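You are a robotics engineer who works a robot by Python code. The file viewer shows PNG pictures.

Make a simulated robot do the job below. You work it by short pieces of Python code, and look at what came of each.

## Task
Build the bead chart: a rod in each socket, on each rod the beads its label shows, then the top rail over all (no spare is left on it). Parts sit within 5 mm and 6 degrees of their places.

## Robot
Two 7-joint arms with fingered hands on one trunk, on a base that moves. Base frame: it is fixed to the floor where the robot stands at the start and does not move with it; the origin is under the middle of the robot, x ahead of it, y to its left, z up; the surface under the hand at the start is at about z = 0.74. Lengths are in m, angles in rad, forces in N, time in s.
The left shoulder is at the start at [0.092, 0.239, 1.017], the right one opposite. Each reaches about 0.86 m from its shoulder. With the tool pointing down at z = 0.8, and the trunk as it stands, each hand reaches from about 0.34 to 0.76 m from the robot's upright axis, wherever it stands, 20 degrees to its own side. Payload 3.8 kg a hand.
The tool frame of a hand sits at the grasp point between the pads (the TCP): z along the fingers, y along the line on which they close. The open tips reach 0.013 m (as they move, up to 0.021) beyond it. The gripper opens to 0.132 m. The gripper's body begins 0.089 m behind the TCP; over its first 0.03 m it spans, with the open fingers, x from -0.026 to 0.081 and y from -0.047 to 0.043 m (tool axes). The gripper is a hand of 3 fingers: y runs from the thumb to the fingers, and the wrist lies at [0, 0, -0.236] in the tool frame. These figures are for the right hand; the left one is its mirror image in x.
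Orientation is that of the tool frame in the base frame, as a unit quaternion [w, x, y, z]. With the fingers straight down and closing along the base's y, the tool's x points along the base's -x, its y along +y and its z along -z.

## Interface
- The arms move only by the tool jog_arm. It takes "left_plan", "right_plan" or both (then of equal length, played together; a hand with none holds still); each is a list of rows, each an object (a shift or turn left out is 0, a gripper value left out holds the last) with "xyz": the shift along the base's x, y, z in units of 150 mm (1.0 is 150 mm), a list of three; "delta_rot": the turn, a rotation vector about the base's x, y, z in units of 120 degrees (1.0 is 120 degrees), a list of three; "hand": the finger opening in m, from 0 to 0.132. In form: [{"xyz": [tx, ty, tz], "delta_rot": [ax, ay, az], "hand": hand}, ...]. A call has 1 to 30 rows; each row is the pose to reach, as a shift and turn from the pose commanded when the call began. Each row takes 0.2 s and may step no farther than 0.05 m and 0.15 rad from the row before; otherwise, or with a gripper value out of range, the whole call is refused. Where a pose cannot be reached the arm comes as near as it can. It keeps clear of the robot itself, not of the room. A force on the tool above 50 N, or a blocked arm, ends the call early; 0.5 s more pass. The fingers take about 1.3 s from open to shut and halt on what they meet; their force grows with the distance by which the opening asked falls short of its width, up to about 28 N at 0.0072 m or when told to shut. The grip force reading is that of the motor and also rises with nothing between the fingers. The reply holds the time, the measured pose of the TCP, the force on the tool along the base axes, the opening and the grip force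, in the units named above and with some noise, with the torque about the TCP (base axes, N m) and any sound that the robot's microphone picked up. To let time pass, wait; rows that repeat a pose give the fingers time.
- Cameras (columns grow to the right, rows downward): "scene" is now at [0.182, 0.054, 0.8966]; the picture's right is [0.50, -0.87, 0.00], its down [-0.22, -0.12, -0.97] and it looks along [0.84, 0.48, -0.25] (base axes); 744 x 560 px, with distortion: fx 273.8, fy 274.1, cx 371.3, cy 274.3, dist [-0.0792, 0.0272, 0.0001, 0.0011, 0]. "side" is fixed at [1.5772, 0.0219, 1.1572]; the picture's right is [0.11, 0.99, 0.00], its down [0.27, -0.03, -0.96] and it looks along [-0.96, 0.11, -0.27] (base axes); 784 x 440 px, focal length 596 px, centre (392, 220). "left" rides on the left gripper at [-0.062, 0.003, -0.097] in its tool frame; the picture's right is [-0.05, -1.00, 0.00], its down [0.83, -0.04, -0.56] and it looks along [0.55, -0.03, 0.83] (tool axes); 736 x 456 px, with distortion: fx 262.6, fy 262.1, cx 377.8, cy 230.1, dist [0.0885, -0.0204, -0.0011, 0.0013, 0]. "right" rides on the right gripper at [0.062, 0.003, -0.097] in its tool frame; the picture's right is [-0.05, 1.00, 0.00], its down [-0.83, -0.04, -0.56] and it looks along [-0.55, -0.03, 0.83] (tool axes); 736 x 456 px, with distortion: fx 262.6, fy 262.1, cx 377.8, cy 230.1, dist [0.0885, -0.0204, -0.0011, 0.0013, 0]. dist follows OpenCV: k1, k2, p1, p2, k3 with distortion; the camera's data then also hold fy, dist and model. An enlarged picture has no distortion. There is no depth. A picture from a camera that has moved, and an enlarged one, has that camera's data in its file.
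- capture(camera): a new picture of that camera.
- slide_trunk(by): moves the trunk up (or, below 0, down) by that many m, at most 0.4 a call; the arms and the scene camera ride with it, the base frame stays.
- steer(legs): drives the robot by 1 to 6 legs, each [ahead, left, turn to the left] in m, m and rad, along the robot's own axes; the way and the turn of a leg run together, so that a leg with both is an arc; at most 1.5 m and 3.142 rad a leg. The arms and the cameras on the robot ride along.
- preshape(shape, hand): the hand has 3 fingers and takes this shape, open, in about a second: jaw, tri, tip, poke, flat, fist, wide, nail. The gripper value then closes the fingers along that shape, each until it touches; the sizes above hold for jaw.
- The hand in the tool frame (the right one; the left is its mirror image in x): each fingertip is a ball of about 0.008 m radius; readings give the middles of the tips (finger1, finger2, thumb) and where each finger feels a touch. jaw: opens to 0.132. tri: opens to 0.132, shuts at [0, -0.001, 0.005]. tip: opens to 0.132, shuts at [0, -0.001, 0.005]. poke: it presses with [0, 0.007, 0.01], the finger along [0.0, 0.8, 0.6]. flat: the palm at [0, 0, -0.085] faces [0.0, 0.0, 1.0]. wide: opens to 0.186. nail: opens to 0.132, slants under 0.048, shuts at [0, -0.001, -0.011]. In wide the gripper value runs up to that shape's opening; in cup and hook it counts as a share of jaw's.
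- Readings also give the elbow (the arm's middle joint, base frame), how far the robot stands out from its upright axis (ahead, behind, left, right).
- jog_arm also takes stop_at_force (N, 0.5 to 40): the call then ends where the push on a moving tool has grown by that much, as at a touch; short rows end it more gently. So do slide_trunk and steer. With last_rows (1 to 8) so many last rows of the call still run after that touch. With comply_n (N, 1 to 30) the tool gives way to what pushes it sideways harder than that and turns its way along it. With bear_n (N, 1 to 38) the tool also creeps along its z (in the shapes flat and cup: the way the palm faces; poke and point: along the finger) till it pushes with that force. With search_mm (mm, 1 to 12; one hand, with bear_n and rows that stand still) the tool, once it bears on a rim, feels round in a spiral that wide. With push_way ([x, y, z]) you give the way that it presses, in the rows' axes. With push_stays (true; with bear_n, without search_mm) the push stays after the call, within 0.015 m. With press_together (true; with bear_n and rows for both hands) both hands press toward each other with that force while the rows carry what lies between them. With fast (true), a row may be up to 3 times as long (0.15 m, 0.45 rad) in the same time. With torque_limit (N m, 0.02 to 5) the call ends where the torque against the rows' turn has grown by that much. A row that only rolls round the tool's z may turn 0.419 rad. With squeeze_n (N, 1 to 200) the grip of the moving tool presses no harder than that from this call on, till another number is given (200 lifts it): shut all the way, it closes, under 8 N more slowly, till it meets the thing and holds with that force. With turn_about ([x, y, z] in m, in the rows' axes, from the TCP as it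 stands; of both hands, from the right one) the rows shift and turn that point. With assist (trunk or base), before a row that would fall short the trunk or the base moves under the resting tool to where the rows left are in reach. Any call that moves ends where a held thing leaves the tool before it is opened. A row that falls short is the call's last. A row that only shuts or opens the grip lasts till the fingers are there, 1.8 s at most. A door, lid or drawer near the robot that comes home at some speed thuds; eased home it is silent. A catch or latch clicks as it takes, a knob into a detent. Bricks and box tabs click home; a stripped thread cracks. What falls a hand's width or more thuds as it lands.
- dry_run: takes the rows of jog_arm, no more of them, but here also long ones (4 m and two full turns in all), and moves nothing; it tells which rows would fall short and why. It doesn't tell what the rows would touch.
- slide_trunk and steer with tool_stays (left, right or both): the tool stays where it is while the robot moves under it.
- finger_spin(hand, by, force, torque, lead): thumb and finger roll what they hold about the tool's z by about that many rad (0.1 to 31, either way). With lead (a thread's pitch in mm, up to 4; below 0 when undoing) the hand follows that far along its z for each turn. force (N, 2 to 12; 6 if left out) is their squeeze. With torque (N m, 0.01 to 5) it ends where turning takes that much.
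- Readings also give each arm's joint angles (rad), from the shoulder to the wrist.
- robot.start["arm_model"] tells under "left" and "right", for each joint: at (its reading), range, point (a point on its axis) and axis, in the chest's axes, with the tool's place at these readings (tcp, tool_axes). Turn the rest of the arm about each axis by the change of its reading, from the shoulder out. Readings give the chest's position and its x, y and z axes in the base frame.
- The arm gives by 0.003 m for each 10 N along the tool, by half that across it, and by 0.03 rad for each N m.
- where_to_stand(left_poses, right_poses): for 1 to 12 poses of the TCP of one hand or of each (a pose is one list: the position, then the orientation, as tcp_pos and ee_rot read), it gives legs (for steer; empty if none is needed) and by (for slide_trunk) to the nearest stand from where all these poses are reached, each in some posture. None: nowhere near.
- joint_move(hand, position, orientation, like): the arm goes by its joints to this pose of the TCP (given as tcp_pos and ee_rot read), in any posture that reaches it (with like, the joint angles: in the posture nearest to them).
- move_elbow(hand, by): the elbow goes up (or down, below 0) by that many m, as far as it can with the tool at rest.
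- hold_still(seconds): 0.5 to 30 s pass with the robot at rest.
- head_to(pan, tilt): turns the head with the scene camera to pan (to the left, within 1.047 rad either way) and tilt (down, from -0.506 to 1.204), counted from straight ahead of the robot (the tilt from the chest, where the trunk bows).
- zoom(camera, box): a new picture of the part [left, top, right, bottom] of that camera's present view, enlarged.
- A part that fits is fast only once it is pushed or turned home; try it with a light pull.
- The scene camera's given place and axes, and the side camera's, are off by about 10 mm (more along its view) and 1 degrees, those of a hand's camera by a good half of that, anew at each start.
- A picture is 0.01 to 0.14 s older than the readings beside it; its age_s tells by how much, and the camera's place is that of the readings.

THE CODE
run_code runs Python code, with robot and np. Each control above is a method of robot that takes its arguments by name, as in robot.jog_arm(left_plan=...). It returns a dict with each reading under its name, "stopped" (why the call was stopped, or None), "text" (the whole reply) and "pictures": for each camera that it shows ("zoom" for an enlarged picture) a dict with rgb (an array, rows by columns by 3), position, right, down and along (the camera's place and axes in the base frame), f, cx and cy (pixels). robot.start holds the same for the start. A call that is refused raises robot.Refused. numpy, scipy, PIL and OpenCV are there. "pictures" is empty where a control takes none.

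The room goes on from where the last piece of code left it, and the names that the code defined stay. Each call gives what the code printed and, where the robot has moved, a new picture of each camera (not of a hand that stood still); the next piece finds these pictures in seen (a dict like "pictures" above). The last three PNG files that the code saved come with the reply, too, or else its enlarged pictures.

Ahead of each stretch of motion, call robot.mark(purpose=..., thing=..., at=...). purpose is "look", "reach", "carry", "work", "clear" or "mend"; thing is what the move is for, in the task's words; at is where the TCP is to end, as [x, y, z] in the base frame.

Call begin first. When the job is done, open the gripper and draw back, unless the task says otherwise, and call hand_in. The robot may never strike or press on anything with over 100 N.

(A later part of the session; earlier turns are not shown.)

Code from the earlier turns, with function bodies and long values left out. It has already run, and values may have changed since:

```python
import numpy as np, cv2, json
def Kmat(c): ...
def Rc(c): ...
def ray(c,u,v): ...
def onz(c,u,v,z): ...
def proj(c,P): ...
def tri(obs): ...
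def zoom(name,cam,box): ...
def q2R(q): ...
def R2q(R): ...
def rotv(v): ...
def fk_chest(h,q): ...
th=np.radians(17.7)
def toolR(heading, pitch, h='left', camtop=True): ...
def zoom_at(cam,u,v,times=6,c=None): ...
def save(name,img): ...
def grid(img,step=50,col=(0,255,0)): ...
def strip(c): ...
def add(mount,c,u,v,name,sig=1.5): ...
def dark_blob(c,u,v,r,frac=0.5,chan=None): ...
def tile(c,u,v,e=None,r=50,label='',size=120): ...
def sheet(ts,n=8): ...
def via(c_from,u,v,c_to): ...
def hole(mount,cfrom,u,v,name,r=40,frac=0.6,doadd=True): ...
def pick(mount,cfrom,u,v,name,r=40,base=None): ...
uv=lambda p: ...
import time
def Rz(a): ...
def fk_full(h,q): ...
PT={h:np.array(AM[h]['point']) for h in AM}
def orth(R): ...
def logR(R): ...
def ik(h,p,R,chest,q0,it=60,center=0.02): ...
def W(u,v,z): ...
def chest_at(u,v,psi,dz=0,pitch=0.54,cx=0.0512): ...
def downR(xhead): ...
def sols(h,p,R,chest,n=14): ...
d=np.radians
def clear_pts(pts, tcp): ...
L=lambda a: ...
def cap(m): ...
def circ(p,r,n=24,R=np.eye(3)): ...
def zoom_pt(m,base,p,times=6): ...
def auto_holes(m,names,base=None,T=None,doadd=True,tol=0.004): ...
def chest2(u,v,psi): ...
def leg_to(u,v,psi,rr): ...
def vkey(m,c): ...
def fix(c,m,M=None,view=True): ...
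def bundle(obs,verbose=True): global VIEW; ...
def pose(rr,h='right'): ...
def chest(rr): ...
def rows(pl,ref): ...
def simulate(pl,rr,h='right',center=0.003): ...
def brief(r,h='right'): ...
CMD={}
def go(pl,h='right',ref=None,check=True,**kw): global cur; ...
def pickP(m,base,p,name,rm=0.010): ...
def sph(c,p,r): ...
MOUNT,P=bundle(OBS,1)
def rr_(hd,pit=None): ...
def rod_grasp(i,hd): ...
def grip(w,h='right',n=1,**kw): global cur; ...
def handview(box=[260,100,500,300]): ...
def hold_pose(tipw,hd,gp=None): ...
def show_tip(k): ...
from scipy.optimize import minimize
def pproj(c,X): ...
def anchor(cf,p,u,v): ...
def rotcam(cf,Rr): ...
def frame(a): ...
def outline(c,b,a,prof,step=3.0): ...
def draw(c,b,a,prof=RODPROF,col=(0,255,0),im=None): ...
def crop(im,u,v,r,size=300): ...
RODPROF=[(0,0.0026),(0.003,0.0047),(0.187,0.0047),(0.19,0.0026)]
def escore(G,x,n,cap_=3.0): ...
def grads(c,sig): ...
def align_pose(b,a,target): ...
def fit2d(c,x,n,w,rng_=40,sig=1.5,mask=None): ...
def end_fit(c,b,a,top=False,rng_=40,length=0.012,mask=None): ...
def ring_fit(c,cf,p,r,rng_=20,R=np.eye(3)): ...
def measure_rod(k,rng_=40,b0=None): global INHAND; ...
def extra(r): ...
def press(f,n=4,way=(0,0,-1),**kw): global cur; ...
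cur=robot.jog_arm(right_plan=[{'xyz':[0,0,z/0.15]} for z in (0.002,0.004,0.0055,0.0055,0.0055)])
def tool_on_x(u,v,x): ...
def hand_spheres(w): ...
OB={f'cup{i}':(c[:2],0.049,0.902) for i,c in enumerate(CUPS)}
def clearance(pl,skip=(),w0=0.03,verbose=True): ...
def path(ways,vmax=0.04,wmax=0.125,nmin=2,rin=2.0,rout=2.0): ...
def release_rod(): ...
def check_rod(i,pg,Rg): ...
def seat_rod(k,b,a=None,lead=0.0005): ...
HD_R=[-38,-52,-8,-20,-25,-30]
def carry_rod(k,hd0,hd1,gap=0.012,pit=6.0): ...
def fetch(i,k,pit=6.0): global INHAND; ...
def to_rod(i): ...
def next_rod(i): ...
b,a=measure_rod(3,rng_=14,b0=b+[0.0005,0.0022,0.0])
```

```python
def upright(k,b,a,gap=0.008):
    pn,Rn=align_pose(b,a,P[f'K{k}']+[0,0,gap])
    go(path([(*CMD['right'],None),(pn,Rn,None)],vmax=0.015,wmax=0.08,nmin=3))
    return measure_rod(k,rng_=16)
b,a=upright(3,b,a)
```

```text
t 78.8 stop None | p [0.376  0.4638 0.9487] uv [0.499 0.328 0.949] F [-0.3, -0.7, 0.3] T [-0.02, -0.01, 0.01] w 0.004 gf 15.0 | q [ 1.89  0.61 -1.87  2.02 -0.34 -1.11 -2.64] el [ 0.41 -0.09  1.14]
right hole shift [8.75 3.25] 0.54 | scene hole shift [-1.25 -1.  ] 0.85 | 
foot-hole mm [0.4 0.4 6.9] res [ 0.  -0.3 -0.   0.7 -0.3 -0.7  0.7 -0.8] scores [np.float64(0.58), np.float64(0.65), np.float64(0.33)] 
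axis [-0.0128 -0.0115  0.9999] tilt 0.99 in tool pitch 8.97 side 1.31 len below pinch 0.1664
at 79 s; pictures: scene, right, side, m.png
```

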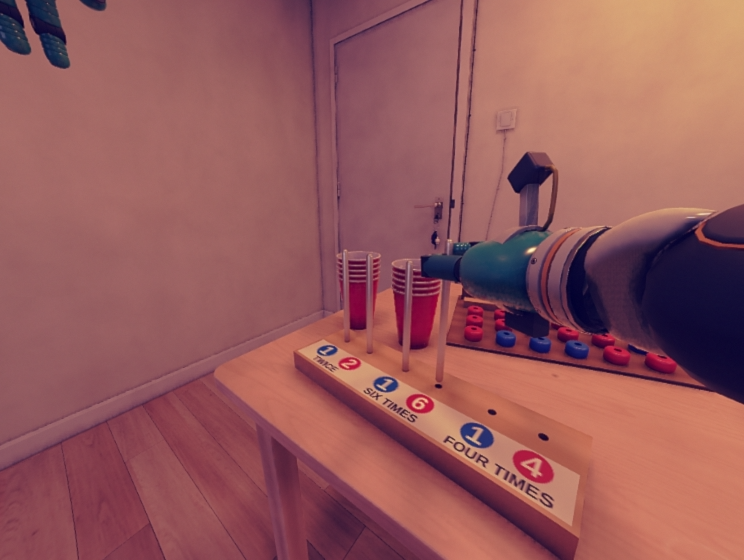

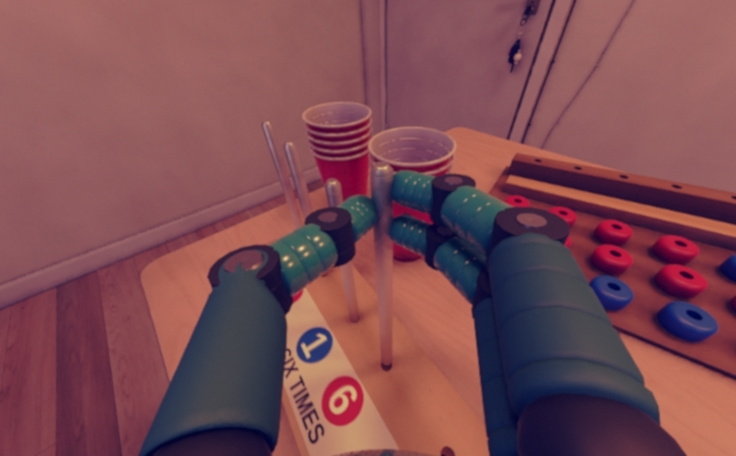

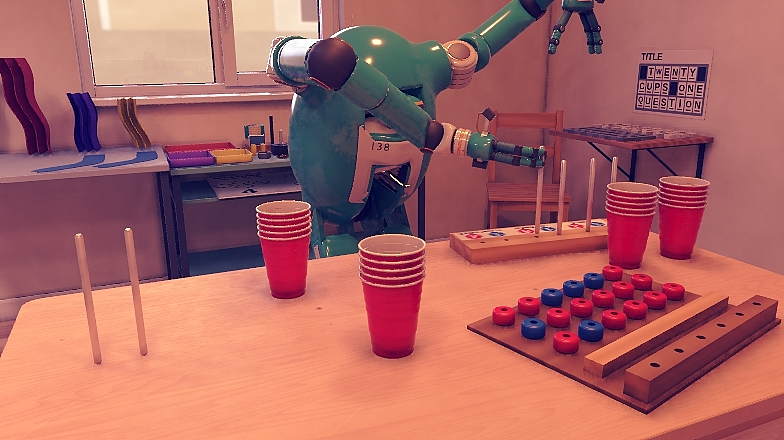

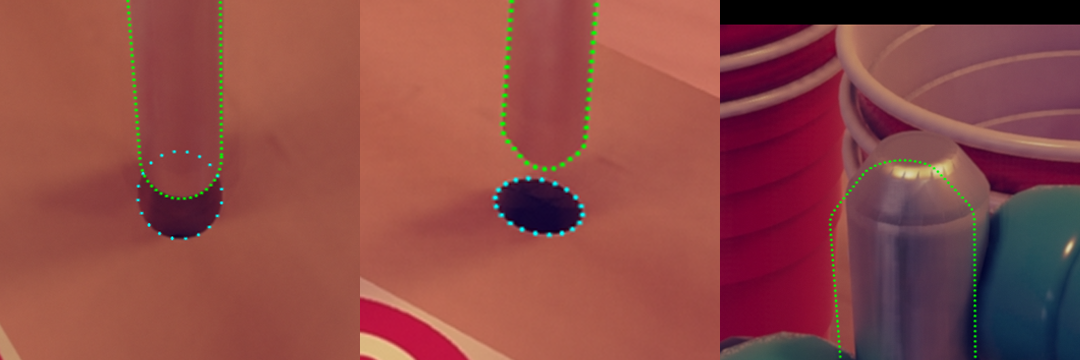

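```python
def release_rod():
    pc,Rcm=pose(cur); fw=Rcm[:,2]*[1,1,0]; fw/=np.linalg.norm(fw); pe=pc-fw*0.014+[0,0,0.05]
    robot.mark(purpose='clear',thing='rod',at=L(pe)); CMD['right']=None
    go([(pc,Rcm,0.03)]+path([(pc,Rcm,0.03),(pe,Rcm,0.03)],vmax=0.025,rin=2,rout=1),ref=(pc,Rcm))
    CMD['right']=(pose(cur)[0],CMD['right'][1])
z0=pose(cur)[0][2]; gap=b[2]-P['K3'][2]
seat_rod(3,b,lead=0)
assert z0-pose(cur)[0][2]-gap>0.0245
next_rod(4)
```

```text
t 82.1 stop stopped in row 14 (right hand): the force on the tool changed by as much as was asked; the commanded pose now lies on the row's line, as far along as the tool got | p [0.3761 0.4633 0.914 ] uv [0.499 0.327 0.914] F [-0.3, -0.1, 2.1] T [0.0, 0.0, 0.0] w 0.0046 gf 15.2 | q [ 1.82  0.57 -1.9   1.96 -0.42 -1.12 -2.62] el [ 0.41 -0.09  1.11]
    ['right_touch: [[0.0124, 0.0074, 0.0041], [-0.0116, 0.0066, 0.007], [0.0006, -0.0028, 0.0046]]', "stopped in row 14 (right hand): the force on the tool changed by as much as was asked; the commanded pose now lies on the row's line, as far along as the tool got"]
depth in socket mm 27.8
t 84.3 stop None | p [0.3689 0.4518 0.9648] uv [0.489 0.318 0.965] F [0.5, -0.2, -0.1] T [0.0, 0.0, 0.0] w 0.03 gf 0.1 | q [ 1.91  0.65 -1.86  2.09 -0.31 -1.14 -2.66] el [ 0.41 -0.1   1.15]
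23
clear [('R4', (0.0098, 21)), ('K3', (0.0244, 0)), ('R5', (0.0251, 22)), ('cup0', (0.0457, 15))]
t 89.1 stop None | p [ 0.7572 -0.249   0.9076] uv [ 0.646 -0.467  0.908] F [-0.9, 0.3, -0.1] T [0.02, -0.03, 0.01] w 0.03 gf 0.0 | q [ 1.55  1.59 -2.12  1.51 -0.49 -0.96 -1.96] el [ 0.25 -0.36  1.16]
err [ 1.8 -0.1 -1.1] [ 0.0033  0.0061 -0.0002] rod in tool [ 1.  -0.4  1.7]
at 89 s; pictures: scene, right, side, m.png, a.png
```

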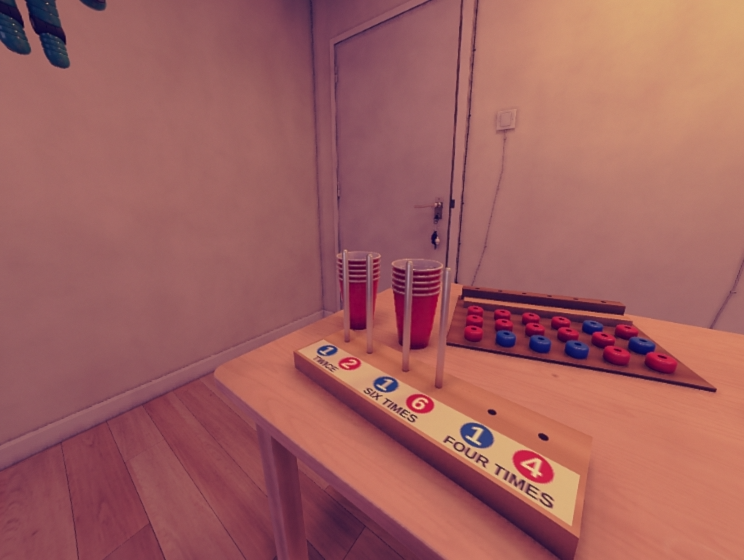

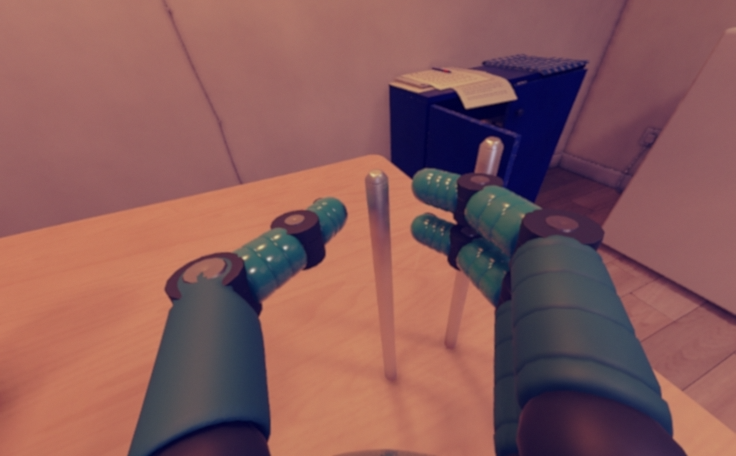

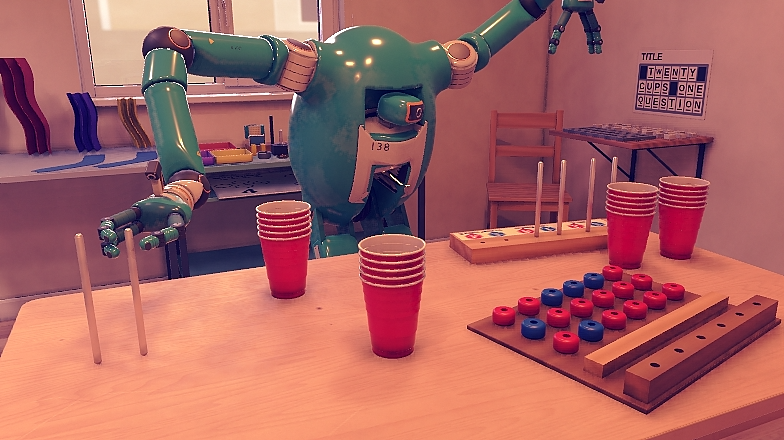

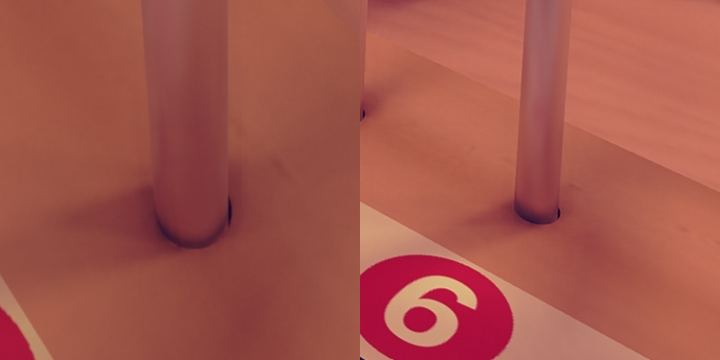

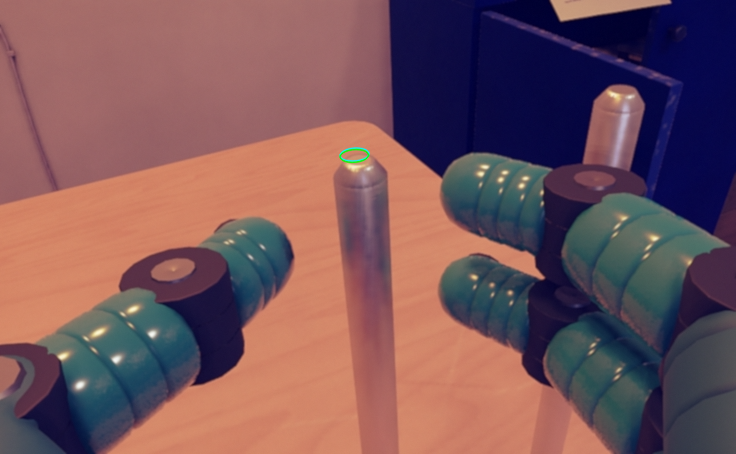

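```python
b,a=fetch(4,4,pit=5.5)
```

```text
t 90.6 stop None | p [ 0.7568 -0.2491  0.9078] uv [ 0.645 -0.467  0.908] F [-0.1, 0.4, -0.2] T [0.03, -0.01, 0.02] w 0.0055 gf 8.3 | q [ 1.55  1.59 -2.12  1.51 -0.49 -0.96 -1.96] el [ 0.25 -0.36  1.17]
   tips [[0.0128, 0.0097, 0.0061], [-0.0116, 0.0116, 0.0067], [-0.0001, -0.0153, 0.0048]] ['right_touch: [[0.0108, 0.0027, 0.0036], -, [0.0004, -0.0068, 0.0026]]']
23
clear [('R5', (0.0339, 0)), ('cup0', (0.0455, 7)), ('K3', (0.0539, 22)), ('cup1', (0.0978, 10))]
t 91.7 stop stopped in row 4 (right hand): the held thing left the tool; the commanded pose is now the measured one | p [ 0.7596 -0.2505  0.9316] uv [ 0.647 -0.47   0.932] F [0.6, -0.9, 0.3] T [0.01, -0.01, -0.02] w 0.0001 gf 12.1 | q [ 1.58  1.65 -2.08  1.56 -0.48 -0.92 -2.02] el [ 0.23 -0.37  1.18]
Traceback (most recent call last):
  File "code55", line 1, in <module>
    b,a=fetch(4,4,pit=5.5)
        ~~~~~^^^^^^^^^^^^^
  File "code48", line 15, in fetch
    robot.mark(purpose='carry',thing='rod',at=L(pe-[0,0,0.038])); go(pl); print(cur['right_touch'],cur['right_fingertips'])
                                                                                ~~~^^^^^^^^^^^^^^^
KeyError: 'right_touch'
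at 92 s; pictures: scene, right, side
```

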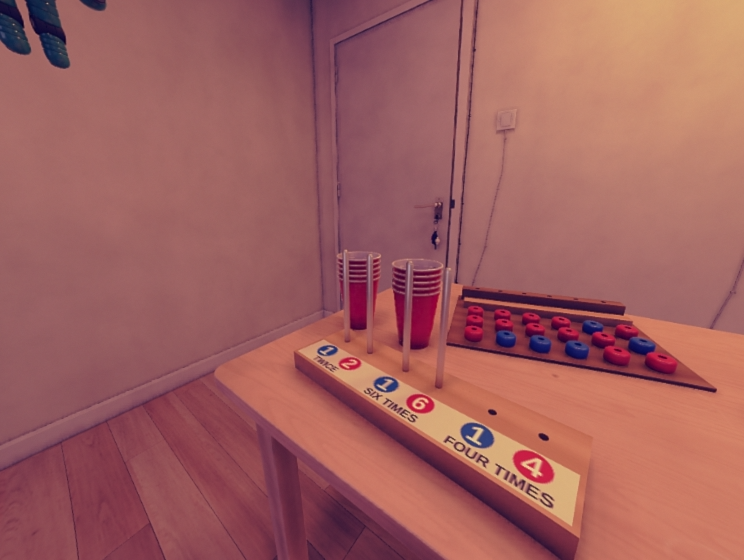

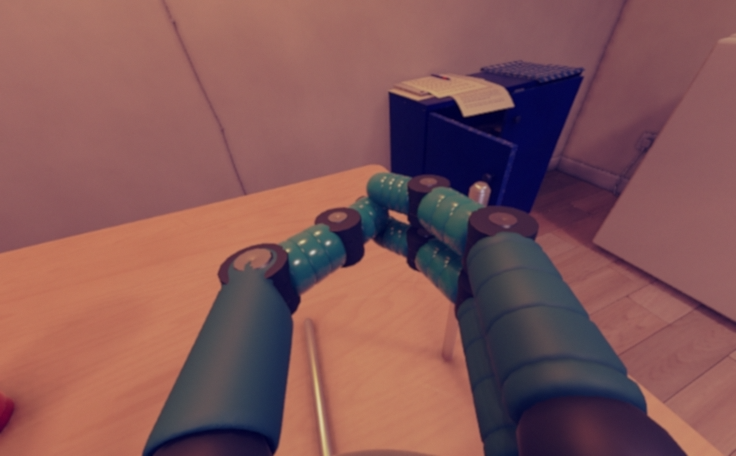

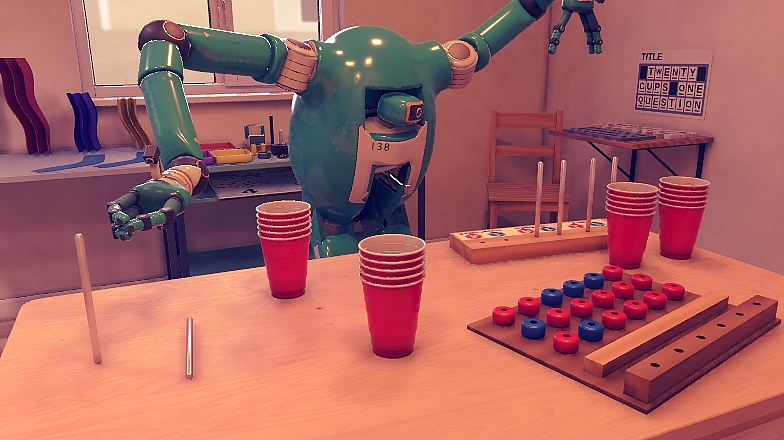

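```python
print(cur['text'])
bs=cap('side'); br=cap('right')
save('a',robot.zoom(camera='side',box=[60,270,340,427])['pictures']['zoom']['rgb'])
save('b',br['rgb']); save('c',bs['rgb'])
```

```text
t: 91.7
left_tcp_pos: [0.0697, 0.6536, 1.1658]
left_ee_rot: [0.0, -0.203, 0.979, 0.0]
left_wrist_force: [-0.4, -0.6, 0.2]
left_wrist_torque: [0.04, 0.03, 0.03]
left_grip_width: 0.1319
left_grip_force: 0.1
left_shape: jaw
left_fingertips: [[-0.0119, 0.0736, 0.0049], [0.0127, 0.0738, 0.0047], [0.0001, -0.0749, 0.0041]]
left_joint angles: [1.171, 2.189, -0.347, 1.876, -0.901, 1.883, -1.166]
left_elbow: [-0.2095, 0.6279, 1.2901]
right_tcp_pos: [0.7596, -0.2505, 0.9316]
right_ee_rot: [0.043, 0.738, -0.049, 0.672]
right_wrist_force: [0.6, -0.9, 0.3]
right_wrist_torque: [0.01, -0.01, -0.02]
right_grip_width: 0.0001
right_grip_force: 12.1
right_shape: jaw
right_fingertips: [[0.0122, 0.0043, 0.0053], [-0.0123, 0.0039, 0.0053], [-0.0001, -0.0062, 0.0036]]
right_joint angles: [1.583, 1.651, -2.082, 1.56, -0.482, -0.925, -2.025]
right_elbow: [0.335, -0.2809, 1.1762]
right joints allow a turn about the tool's z of: [5.236, -1.047]
trunk travel left (down, up): [-0.427, 0.054]
robot x, y, heading: [-0.0494, 0.1411, 0.408]
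stands out: [0.604, 0.28, 0.593, 0.7]
chest position: [-0.0242, 0.1467, 1.1308]
chest axes: [[0.8646, 0.3725, -0.3371], [-0.3955, 0.9185, 0.0006], [0.3098, 0.1328, 0.9415]]
head pan, tilt: [0.524, 0.253]
stopped in row 4 (right hand): the held thing left the tool; the commanded pose is now the measured one
at 95 s; pictures: a.png, b.png, c.png
```

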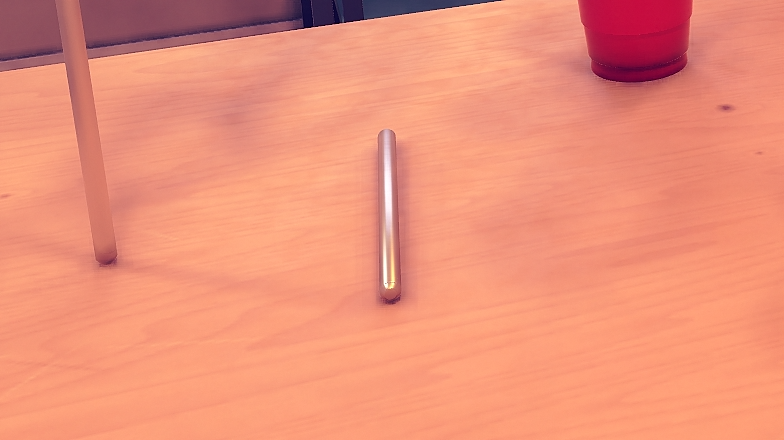

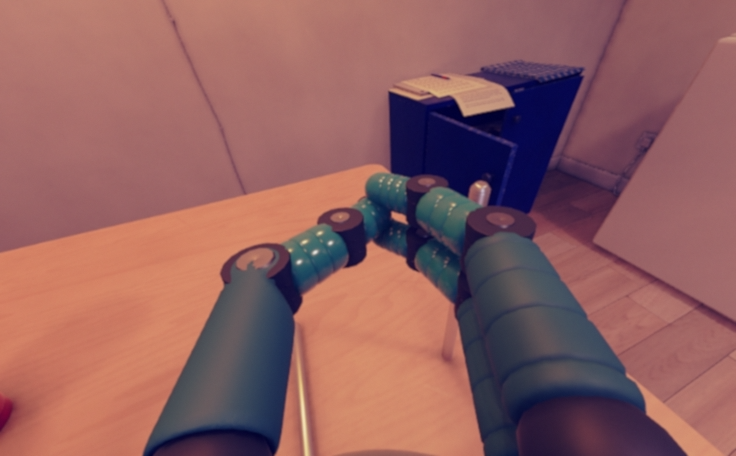

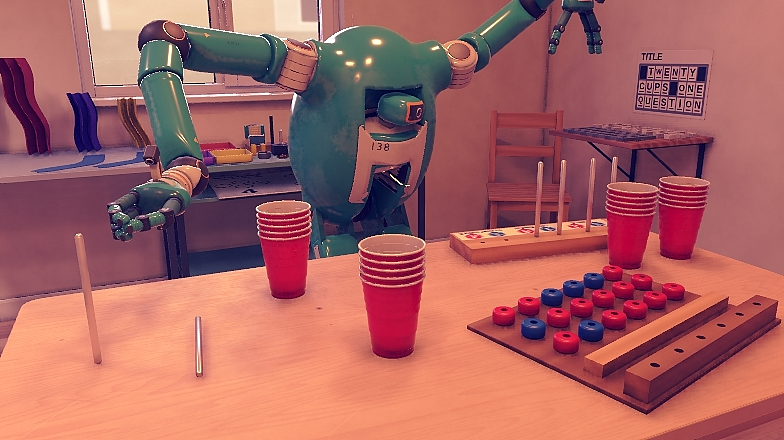

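```python
ZL=0.7406+0.0047
def lying_fit(b0,a0,show=True,rng_=60,cams=('side',)):
    out=[];ims=[]
    for m in cams:
        base=cap(m); z=zoom_pt(m,base,b0+a0*0.095,5 if m=='side' else 1.5); c=fix(z[0],m)
        x,n=outline(c,b0,a0,RODPROF,3.0); sh,sc=fit2d(c,x,n,np.ones(len(x)),rng_)
        mid=onz(c,*(pproj(c,b0+a0*0.095)[0]+sh),ZL); G=grads(c,1.5)
        def f(v):
            a_=np.array([np.cos(v[2]/95),np.sin(v[2]/95),0]); m_=mid+np.r_[v[:2],0]/1000
            x,n=outline(c,m_-a_*0.095,a_,RODPROF,3.0); e,ok=escore(G,x,n); return -e.sum()/len(x)
        an=np.arctan2(a0[1],a0[0])*95
        s=min([minimize(f,[dx,0,an+da],method='Nelder-Mead',options=dict(initial_simplex=np.array([dx,0,an+da])+np.vstack([np.zeros(3),np.eye(3)]),xatol=0.05,fatol=1e-3)) for da in(-4,-2,0,2,4) for dx in (-3,3)],key=lambda s:s.fun)
        a_=np.array([np.cos(s.x[2]/95),np.sin(s.x[2]/95),0]); b_=mid+np.r_[s.x[:2],0]/1000-a_*0.095
        out.append((b_,a_)); ims.append(draw(c,b_,a_)); print(m,'ends',b_,b_+a_*0.19,'uv',uv(b_).round(3),uv(b_+a_*0.19).round(3),'ang',round(np.degrees(s.x[2]/95),1),'score',round(-s.fun,2))
    if show:
        for i,im in enumerate(ims): save(f'ly{i}',im)
    return out
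cs=fix(bs,'side'); e0=onz(cs,198,319,ZL); e1=onz(cs,199,375,ZL); print(e0,e1,np.linalg.norm(e1-e0))
lb,la=lying_fit(e0,(e1-e0)/np.linalg.norm(e1-e0))[0]
lb,la=lying_fit(lb,la,rng_=20)[0]
```

```text
[ 0.6527 -0.1938  0.7453] [ 0.8347 -0.1568  0.7453] 0.1856814211010708
side ends [ 0.6519 -0.1967  0.7453] [ 0.838  -0.1582  0.7453] uv [ 0.561 -0.386  0.745] [ 0.75  -0.405  0.745] ang 11.7 score 0.7
side ends [ 0.6506 -0.1971  0.7453] [ 0.8367 -0.1585  0.7453] uv [ 0.56  -0.386  0.745] [ 0.749 -0.405  0.745] ang 11.7 score 0.7
at 100 s; pictures: ly0.png
```

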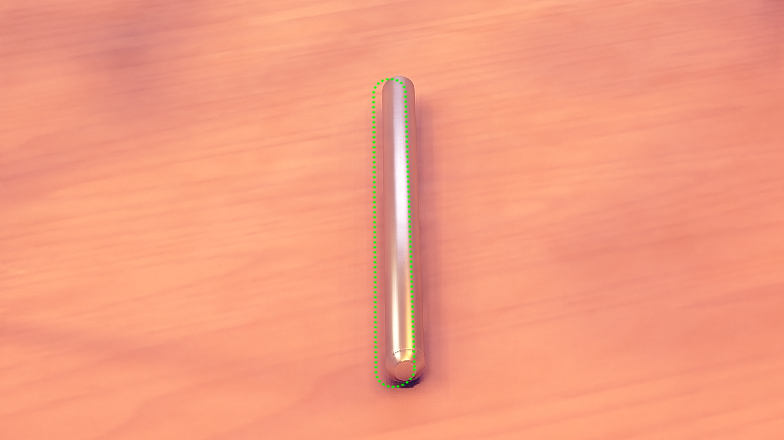

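```python
GP=np.array([0,-0.0005,0.0040])
pc,Rcm=pose(cur); CMD['right']=None
pg,Rg=rod_grasp(5,HD_R[5]); fw=Rcm[:,2]*[1,1,0]
ways=[(pc,Rcm,0.004),(pc-fw*0.015+Rcm[:,1]*0.012+[0,0,0.003],Rcm,0.018),(pg-Rg[:,2]*0.04+[0,0,0.014],Rg,0.03),(pg,Rg,0.03)]
pl=path(ways,vmax=0.02,rin=2,rout=3); print(len(pl)); assert clearance(pl)>0.007
robot.mark(purpose='reach',thing='rod',at=L(pg)); go(pl); check_rod(5,pg,Rg)
print(cur['right_fingertips'])
lb,la=lying_fit(lb+[0,0.003,0],la,rng_=6,show=False)[0]
```

```text
8
clear [('R5', (0.0096, 6)), ('cup0', (0.0843, 0)), ('cup1', (0.2612, 1)), ('K3', (0.6519, 0))]
t 103.3 stop None | p [ 0.7695 -0.3059  0.9109] uv [ 0.64  -0.525  0.911] F [0.4, -0.1, -0.6] T [0.0, 0.03, 0.04] w 0.0293 gf 0.0 | q [ 1.49  1.57 -2.1   1.36 -0.47 -0.91 -1.89] el [ 0.25 -0.36  1.16]
err [-3.2 -0.3  2.1] [-0.0025 -0.0045  0.0064] rod in tool [-1.9 -1.4  7.2]
[[0.0125, 0.0232, 0.0053], [-0.0125, 0.0235, 0.005], [-0.0005, -0.0233, 0.0043]]
side ends [ 0.6511 -0.1909  0.7453] [ 0.8375 -0.1543  0.7453] uv [ 0.562 -0.38   0.745] [ 0.751 -0.402  0.745] ang 11.1 score 0.56
at 103 s; pictures: scene, right, side, a.png
```

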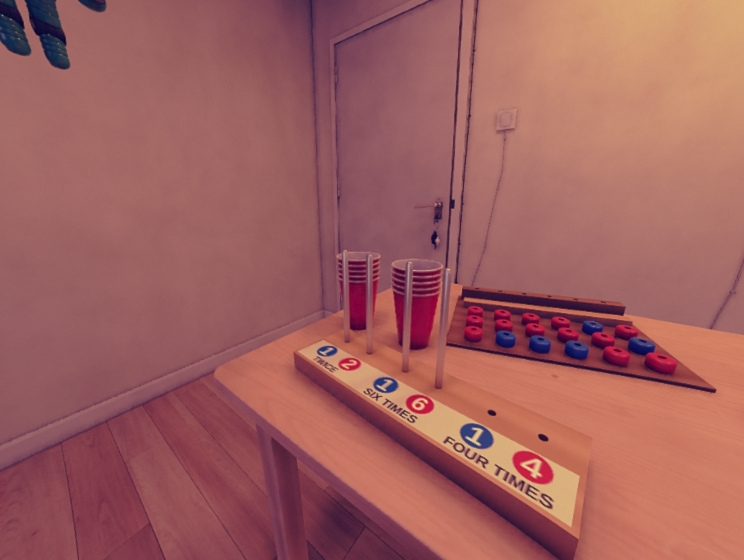

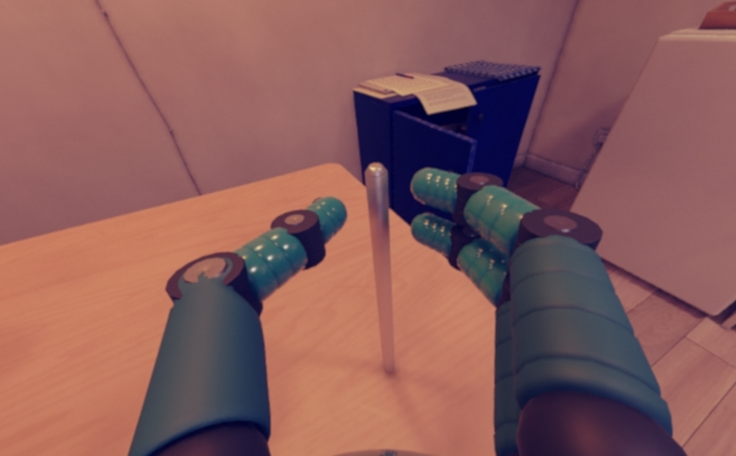

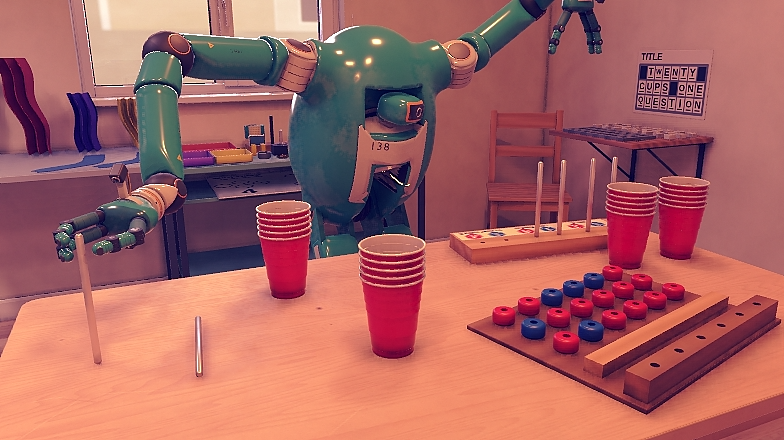

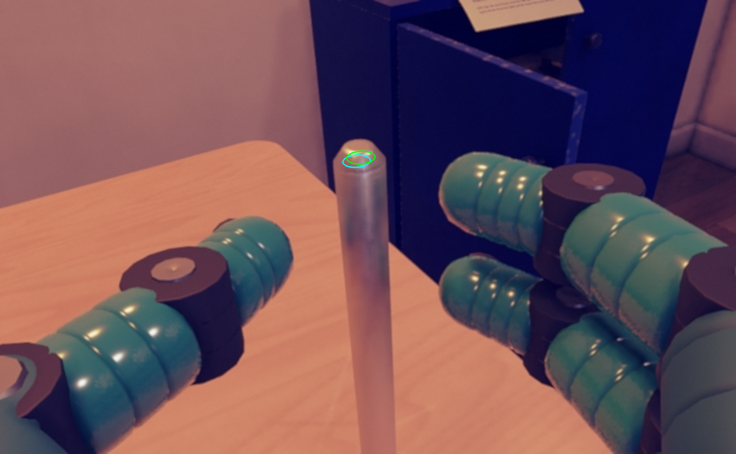

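```python
pc,Rcm=CMD['right']; pt,Rt=pose(cur)
pn=pc+Rt@np.array([0,-0.0008,0.0027])
go([(pn,Rcm,0.022),(pn,Rcm,0.015)]); check_rod(5,pg,Rg); print(cur['right_fingertips'])
```

```text
t 104.5 stop None | p [ 0.7726 -0.3044  0.9095] uv [ 0.643 -0.525  0.91 ] F [-0.2, 0.0, -0.1] T [0.0, 0.02, 0.0] w 0.0148 gf 0.0 | q [ 1.49  1.56 -2.1   1.35 -0.47 -0.9  -1.89] el [ 0.25 -0.36  1.15]
err [-0.1  1.2  0.7] [-0.0035 -0.0001  0.0049] rod in tool [-0.7  0.7  4.4]
[[0.0119, 0.0133, 0.0054], [-0.0121, 0.0142, 0.0041], [-0.0005, -0.015, 0.0038]]
at 105 s; pictures: scene, right, side, a.png
```

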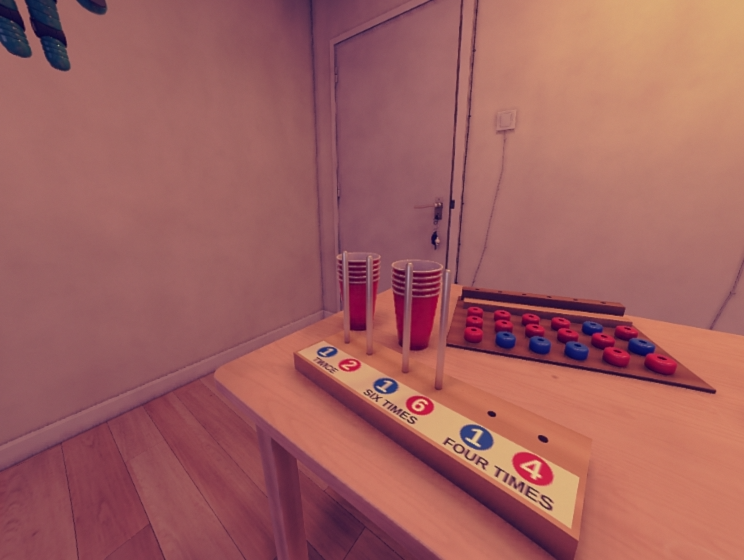

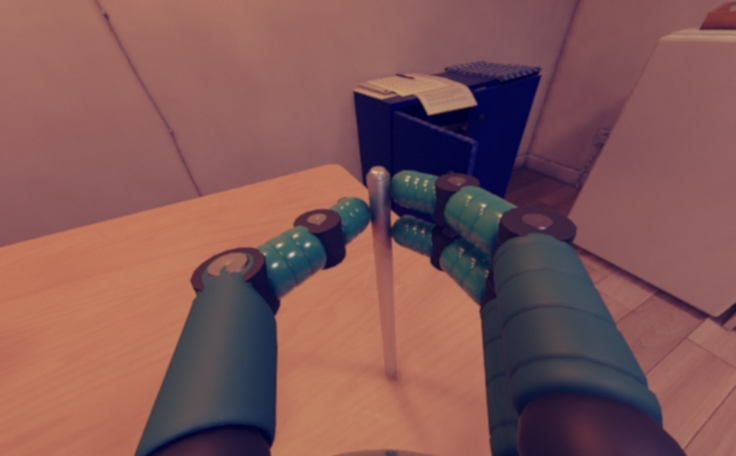

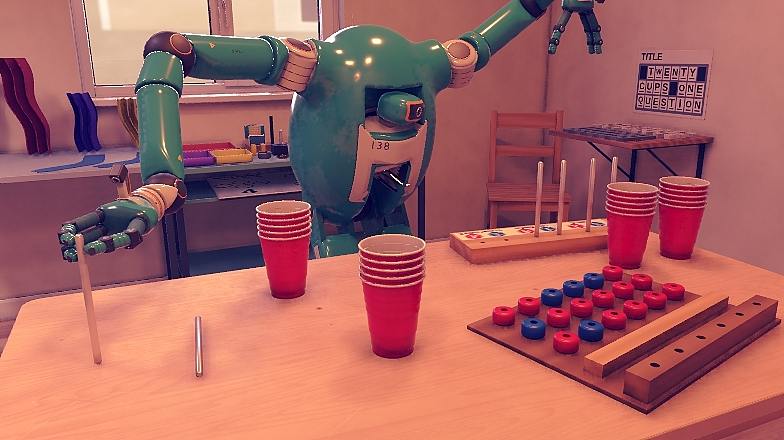

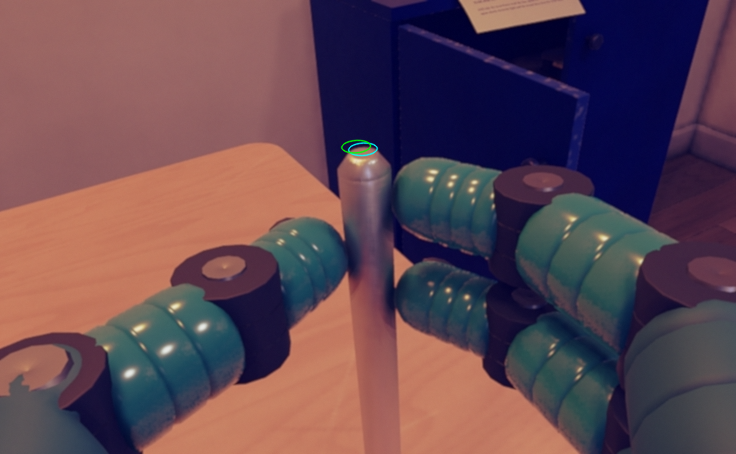

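```python
grip(0.0,squeeze_n=15); print(cur.get('right_touch'))
save('a',robot.zoom(camera='right',box=[260,140,500,400])['pictures']['zoom']['rgb'])
```

```text
t 105.6 stop None | p [ 0.7726 -0.3044  0.9095] uv [ 0.643 -0.525  0.91 ] F [0.2, 0.5, -0.1] T [0.01, 0.02, 0.04] w 0.0 gf 14.4 | q [ 1.49  1.56 -2.1   1.35 -0.47 -0.9  -1.89] el [ 0.25 -0.36  1.15]
   tips [[0.0125, 0.0038, 0.0041], [-0.0118, 0.0036, 0.0045], [-0.0002, -0.0023, 0.0028]] []
None
at 106 s; pictures: scene, right, side, a.png
```

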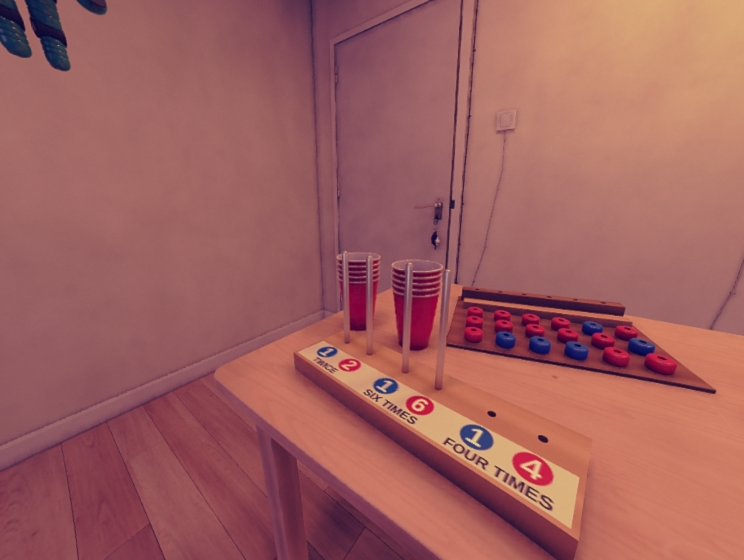

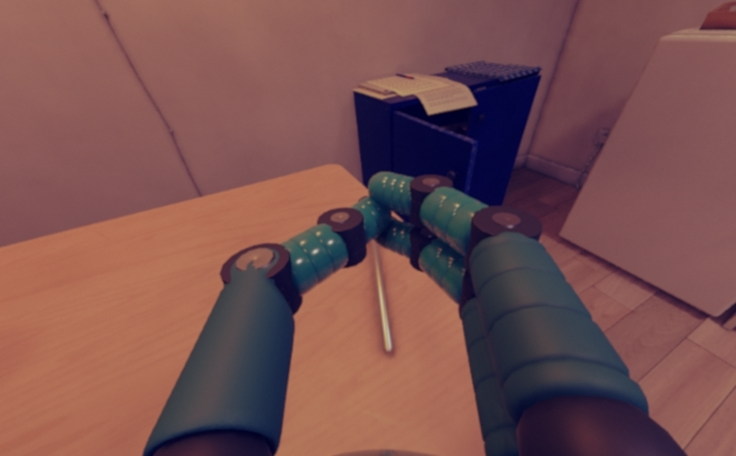

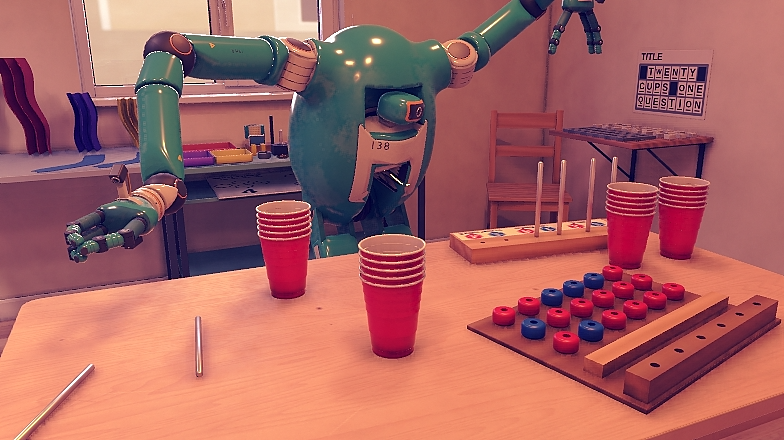

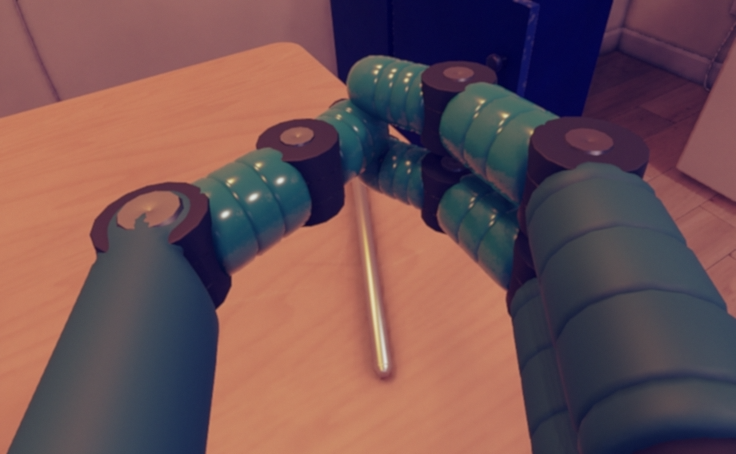

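```python
print(cur['text'][-300:])
ims=[]
for i in range(2):
    r_=robot.capture(camera='side'); print(r_['text']); ims.append(r_['pictures']['side']['rgb'][280:440,0:260]); time.sleep(0.7)
save('a',cv2.resize(np.hstack([seen['side']['rgb'][280:440,0:260]]+ims),None,fx=1.6,fy=1.6))
save('b',cap('right')['rgb'])
```

```text
1.222]
trunk travel left (down, up): [-0.427, 0.054]
robot x, y, heading: [-0.0496, 0.1411, 0.408]
stands out: [0.593, 0.28, 0.594, 0.754]
chest position: [-0.0263, 0.1463, 1.1316]
chest axes: [[0.8666, 0.3732, -0.3312], [-0.3955, 0.9185, 0.0], [0.3042, 0.131, 0.9436]]
head pan, tilt: [0.524, 0.253]
taken
taken
at 106 s; pictures: a.png, b.png
```

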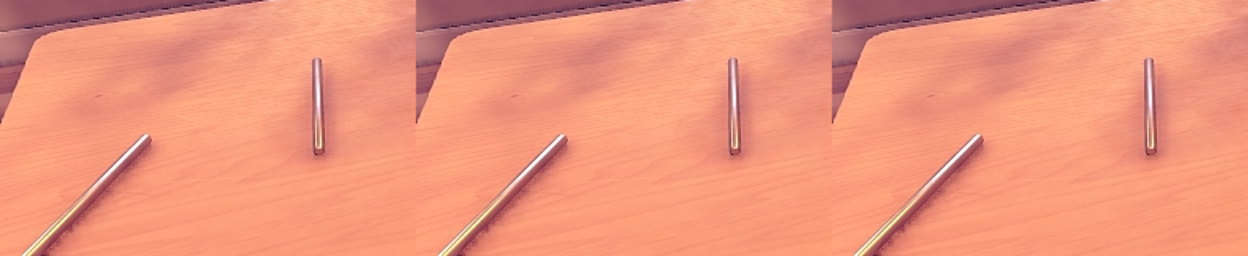

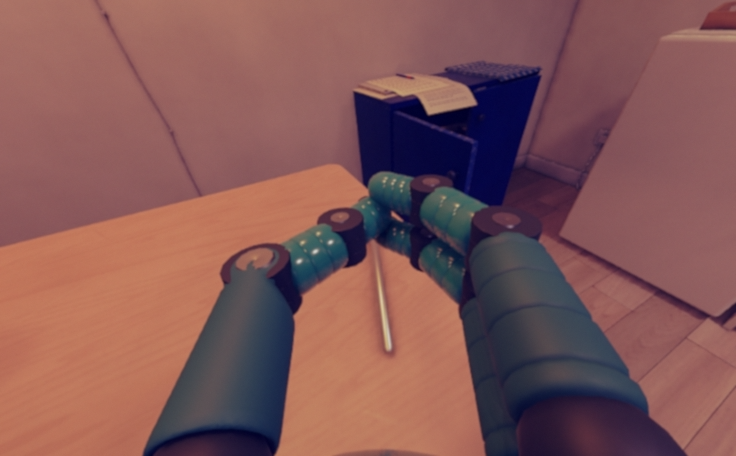

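```python
cr=fix(cap('right'),'right'); cs=fix(cap('side'),'side')
e0=onz(cr,388.5,349,ZL); e0s=onz(cs,92,367,ZL); e1=onz(cs,22,436,ZL); print(e0,e0s,e1)
aB=(e1-e0s)/np.linalg.norm(e1-e0s); bB=(e0+e0s)/2; aA=np.array([np.cos(d(11.4)),np.sin(d(11.4)),0]); bA=np.array([0.652,-0.1935,ZL])
print('B',uv(bB),uv(bB+aB*0.19),np.degrees(np.arctan2(aB[1],aB[0])))
OB.pop('R5',None); OB.pop('R4',None)
qD=np.array([1.5,1.1,-1.5,1.0,-1.5,1.3,-0.5])
def chest3(u,v,psi): return W(u,v,1.130)+Rz(psi)@np.array([0.024,-0.003,0]), Rz(psi)@rotv([0,0.345,0])
for (u0,v0,dp) in [(0.107,-0.10,30),(0.14,-0.10,25),(0.10,-0.16,30),(0.08,-0.20,25),(0.14,-0.05,35)]:
    ch=chest3(u0,v0,th+d(dp)); print((u0,v0,dp),'sh',uv(ch[0]+ch[1]@PT['right'][1]).round(2))
    for nm,b_,a_ in (('A',bA,aA),('B',bB,aB)):
        p=b_+a_*0.11; q,e,m,pts=ik('right',p,downR(np.arctan2(a_[1],a_[0])),ch,qD,it=40,center=0.02)
        print('  ',nm,f'e{e*1000:.0f} m{m:.2f} c{clear_pts(pts,p):.3f}',uv(pts[3]).round(2),q.round(2))
    for k in (4,5):
        for hd in (55,70,85):
            p=P[f'K{k}']+[0,0,0.084]; q,e,m,pts=ik('right',p,rr_(hd,0),ch,np.array([1.7,0.7,-1.9,2.0,-0.5,-1.1,-2.4]),it=40,center=0.02)
            print('  ',k,hd,f'e{e*1000:.0f} m{m:.2f} c{clear_pts(pts,p):.3f}',uv(pts[3]).round(2),uv(pts[5]).round(2),q.round(2))
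```

```text
[ 0.7943 -0.3094  0.7453] [ 0.7946 -0.3075  0.7453] [ 0.9474 -0.3283  0.7453]
B [ 0.6631 -0.5354  0.7453] [ 0.8346 -0.617   0.7453] -7.742550379902086
(0.107, -0.1, 30) sh [ 0.28 -0.27  1.15]
   A e0 m0.71 c0.055 [ 0.49 -0.52  1.18] [ 0.78  1.82 -1.13  1.8  -1.46  0.83 -0.72]
   B e0 m0.84 c0.055 [ 0.51 -0.51  1.12] [ 0.71  1.63 -1.12  0.88 -0.97  1.04 -1.3 ]
   4 55 e0 m0.34 c0.032 [ 0.54 -0.12  1.01] [0.36 0.06 0.86] [ 1.55  0.35 -1.85  1.76 -0.54 -1.5  -2.66]
   4 70 e0 m0.41 c0.032 [ 0.57 -0.17  1.01] [0.41 0.04 0.86] [ 1.51  0.52 -1.82  1.8  -0.76 -1.16 -2.59]
   4 85 e0 m0.59 c0.019 [ 0.58 -0.22  1.01] [0.47 0.02 0.86] [ 1.42  0.65 -1.69  1.74 -1.08 -0.74 -2.41]
   5 55 e0 m0.25 c0.018 [ 0.56 -0.17  0.99] [0.35 0.01 0.86] [ 1.44  0.48 -1.83  1.94 -0.67 -1.55 -2.76]
   5 70 e0 m0.33 c-0.001 [ 0.58 -0.22  1.  ] [ 0.41 -0.02  0.86] [ 1.41  0.65 -1.8   1.97 -0.85 -1.18 -2.67]
   5 85 e0 m0.53 c-0.013 [ 0.58 -0.27  1.  ] [ 0.47 -0.03  0.86] [ 1.33  0.79 -1.67  1.91 -1.14 -0.75 -2.47]
(0.14, -0.1, 25) sh [ 0.3  -0.29  1.15]
   A e0 m0.63 c0.055 [ 0.49 -0.55  1.17] [ 0.86  1.77 -1.14  1.89 -1.58  0.9  -0.62]
   B e0 m0.92 c0.055 [ 0.51 -0.54  1.13] [ 0.79  1.65 -1.13  1.06 -1.09  1.01 -1.18]
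   4 55 e0 m0.33 c0.032 [ 0.55 -0.12  1.01] [0.36 0.06 0.86] [ 1.58  0.21 -1.88  1.71 -0.52 -1.52 -2.67]
   4 70 e0 m0.40 c0.032 [ 0.58 -0.16  1.01] [0.41 0.04 0.86] [ 1.56  0.38 -1.86  1.77 -0.72 -1.19 -2.6 ]
   4 85 e0 m0.56 c0.024 [ 0.59 -0.21  1.01] [0.47 0.02 0.86] [ 1.49  0.52 -1.76  1.72 -1.03 -0.79 -2.44]
   5 55 e0 m0.24 c0.020 [ 0.56 -0.16  0.99] [0.35 0.01 0.86] [ 1.48  0.33 -1.87  1.9  -0.64 -1.58 -2.76]
   5 70 e0 m0.32 c0.002 [ 0.59 -0.21  1.  ] [ 0.41 -0.02  0.86] [ 1.47  0.51 -1.86  1.95 -0.81 -1.23 -2.68]
   5 85 e0 m0.49 c-0.009 [ 0.6  -0.26  1.  ] [ 0.47 -0.03  0.86] [ 1.41  0.66 -1.75  1.9  -1.08 -0.81 -2.51]
(0.1, -0.16, 30) sh [ 0.28 -0.33  1.15]
   A e0 m0.68 c0.055 [ 0.5  -0.57  1.16] [ 0.92  1.72 -1.15  1.83 -1.57  0.94 -0.54]
   B e0 m0.92 c0.055 [ 0.5  -0.57  1.13] [ 0.8   1.65 -1.13  1.07 -1.1   1.01 -1.07]
   4 55 e0 m0.41 c0.032 [ 0.51 -0.14  1.02] [0.36 0.06 0.86] [ 1.62  0.22 -1.85  1.52 -0.45 -1.39 -2.6 ]
   4 70 e0 m0.48 c0.032 [ 0.54 -0.18  1.02] [0.41 0.04 0.86] [ 1.58  0.38 -1.82  1.57 -0.69 -1.08 -2.52]
   4 85 e0 m0.67 c0.013 [ 0.56 -0.23  1.01] [0.47 0.02 0.86] [ 1.48  0.5  -1.67  1.52 -1.07 -0.69 -2.33]
   5 55 e0 m0.35 c0.028 [ 0.53 -0.17  1.01] [0.35 0.01 0.86] [ 1.56  0.34 -1.85  1.74 -0.53 -1.5  -2.65]
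   5 70 e0 m0.41 c0.004 [ 0.56 -0.22  1.01] [ 0.41 -0.02  0.86] [ 1.52  0.51 -1.82  1.78 -0.75 -1.15 -2.59]
   5 85 e0 m0.60 c-0.013 [ 0.57 -0.27  1.01] [ 0.47 -0.03  0.86] [ 1.43  0.64 -1.69  1.72 -1.08 -0.74 -2.4 ]
(0.08, -0.2, 25) sh [ 0.24 -0.39  1.15]
   A e0 m0.82 c0.055 [ 0.5  -0.59  1.12] [ 1.19  1.49 -1.27  1.7  -1.62  1.09 -0.51]
   B e0 m0.89 c0.055 [ 0.49 -0.6   1.1 ] [ 1.09  1.47 -1.22  0.99 -1.28  1.12 -0.97]
   4 55 e0 m0.44 c0.032 [ 0.45 -0.17  1.01] [0.36 0.06 0.86] [ 1.64  0.05 -1.81  1.22 -0.45 -1.17 -2.56]
   4 70 e0 m0.57 c0.025 [ 0.48 -0.21  1.01] [0.41 0.04 0.86] [ 1.6   0.2  -1.77  1.27 -0.73 -0.88 -2.43]
   4 85 e0 m0.69 c-0.006 [ 0.49 -0.25  0.98] [0.47 0.02 0.86] [ 1.46  0.29 -1.54  1.2  -1.32 -0.48 -2.12]
   5 55 e0 m0.42 c0.030 [ 0.48 -0.21  1.02] [0.35 0.01 0.86] [ 1.63  0.19 -1.85  1.49 -0.48 -1.32 -2.58]
   5 70 e0 m0.51 c0.003 [ 0.51 -0.25  1.02] [ 0.41 -0.02  0.86] [ 1.59  0.34 -1.81  1.53 -0.74 -1.   -2.49]
   5 85 e0 m0.75 c-0.024 [ 0.52 -0.29  1.  ] [ 0.47 -0.03  0.86] [ 1.46  0.45 -1.62  1.46 -1.19 -0.58 -2.25]
(0.14, -0.05, 35) sh [ 0.33 -0.2   1.15]
   A e0 m0.53 c0.055 [ 0.53 -0.44  1.24] [ 0.52  2.04 -1.22  1.88 -1.2   0.5  -0.95]
   B e0 m0.83 c0.055 [ 0.54 -0.46  1.14] [ 0.36  1.73 -1.16  0.88 -0.52  0.92 -1.58]
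   4 55 e0 m0.18 c0.032 [ 0.59 -0.09  0.97] [0.36 0.06 0.86] [ 1.37  0.48 -1.8   1.99 -0.7  -1.66 -2.82]
   4 70 e0 m0.26 c0.032 [ 0.62 -0.14  0.99] [0.41 0.04 0.86] [ 1.36  0.67 -1.79  2.04 -0.85 -1.3  -2.74]
   4 85 e0 m0.43 c0.032 [ 0.63 -0.19  1.  ] [0.47 0.02 0.86] [ 1.31  0.83 -1.7   2.01 -1.07 -0.89 -2.57]
   5 55 e0 m0.04 c-0.000 [ 0.59 -0.16  0.93] [0.35 0.01 0.86] [ 1.17  0.61 -1.73  2.15 -0.89 -1.62 -2.96]
   5 70 e0 m0.17 c-0.003 [ 0.61 -0.21  0.97] [ 0.41 -0.02  0.86] [ 1.19  0.8  -1.74  2.18 -0.98 -1.27 -2.83]
   5 85 e0 m0.37 c-0.007 [ 0.62 -0.25  0.99] [ 0.47 -0.03  0.86] [ 1.15  0.96 -1.64  2.14 -1.17 -0.85 -2.62]
at 106 s; pictures: none, as the robot has not moved
```

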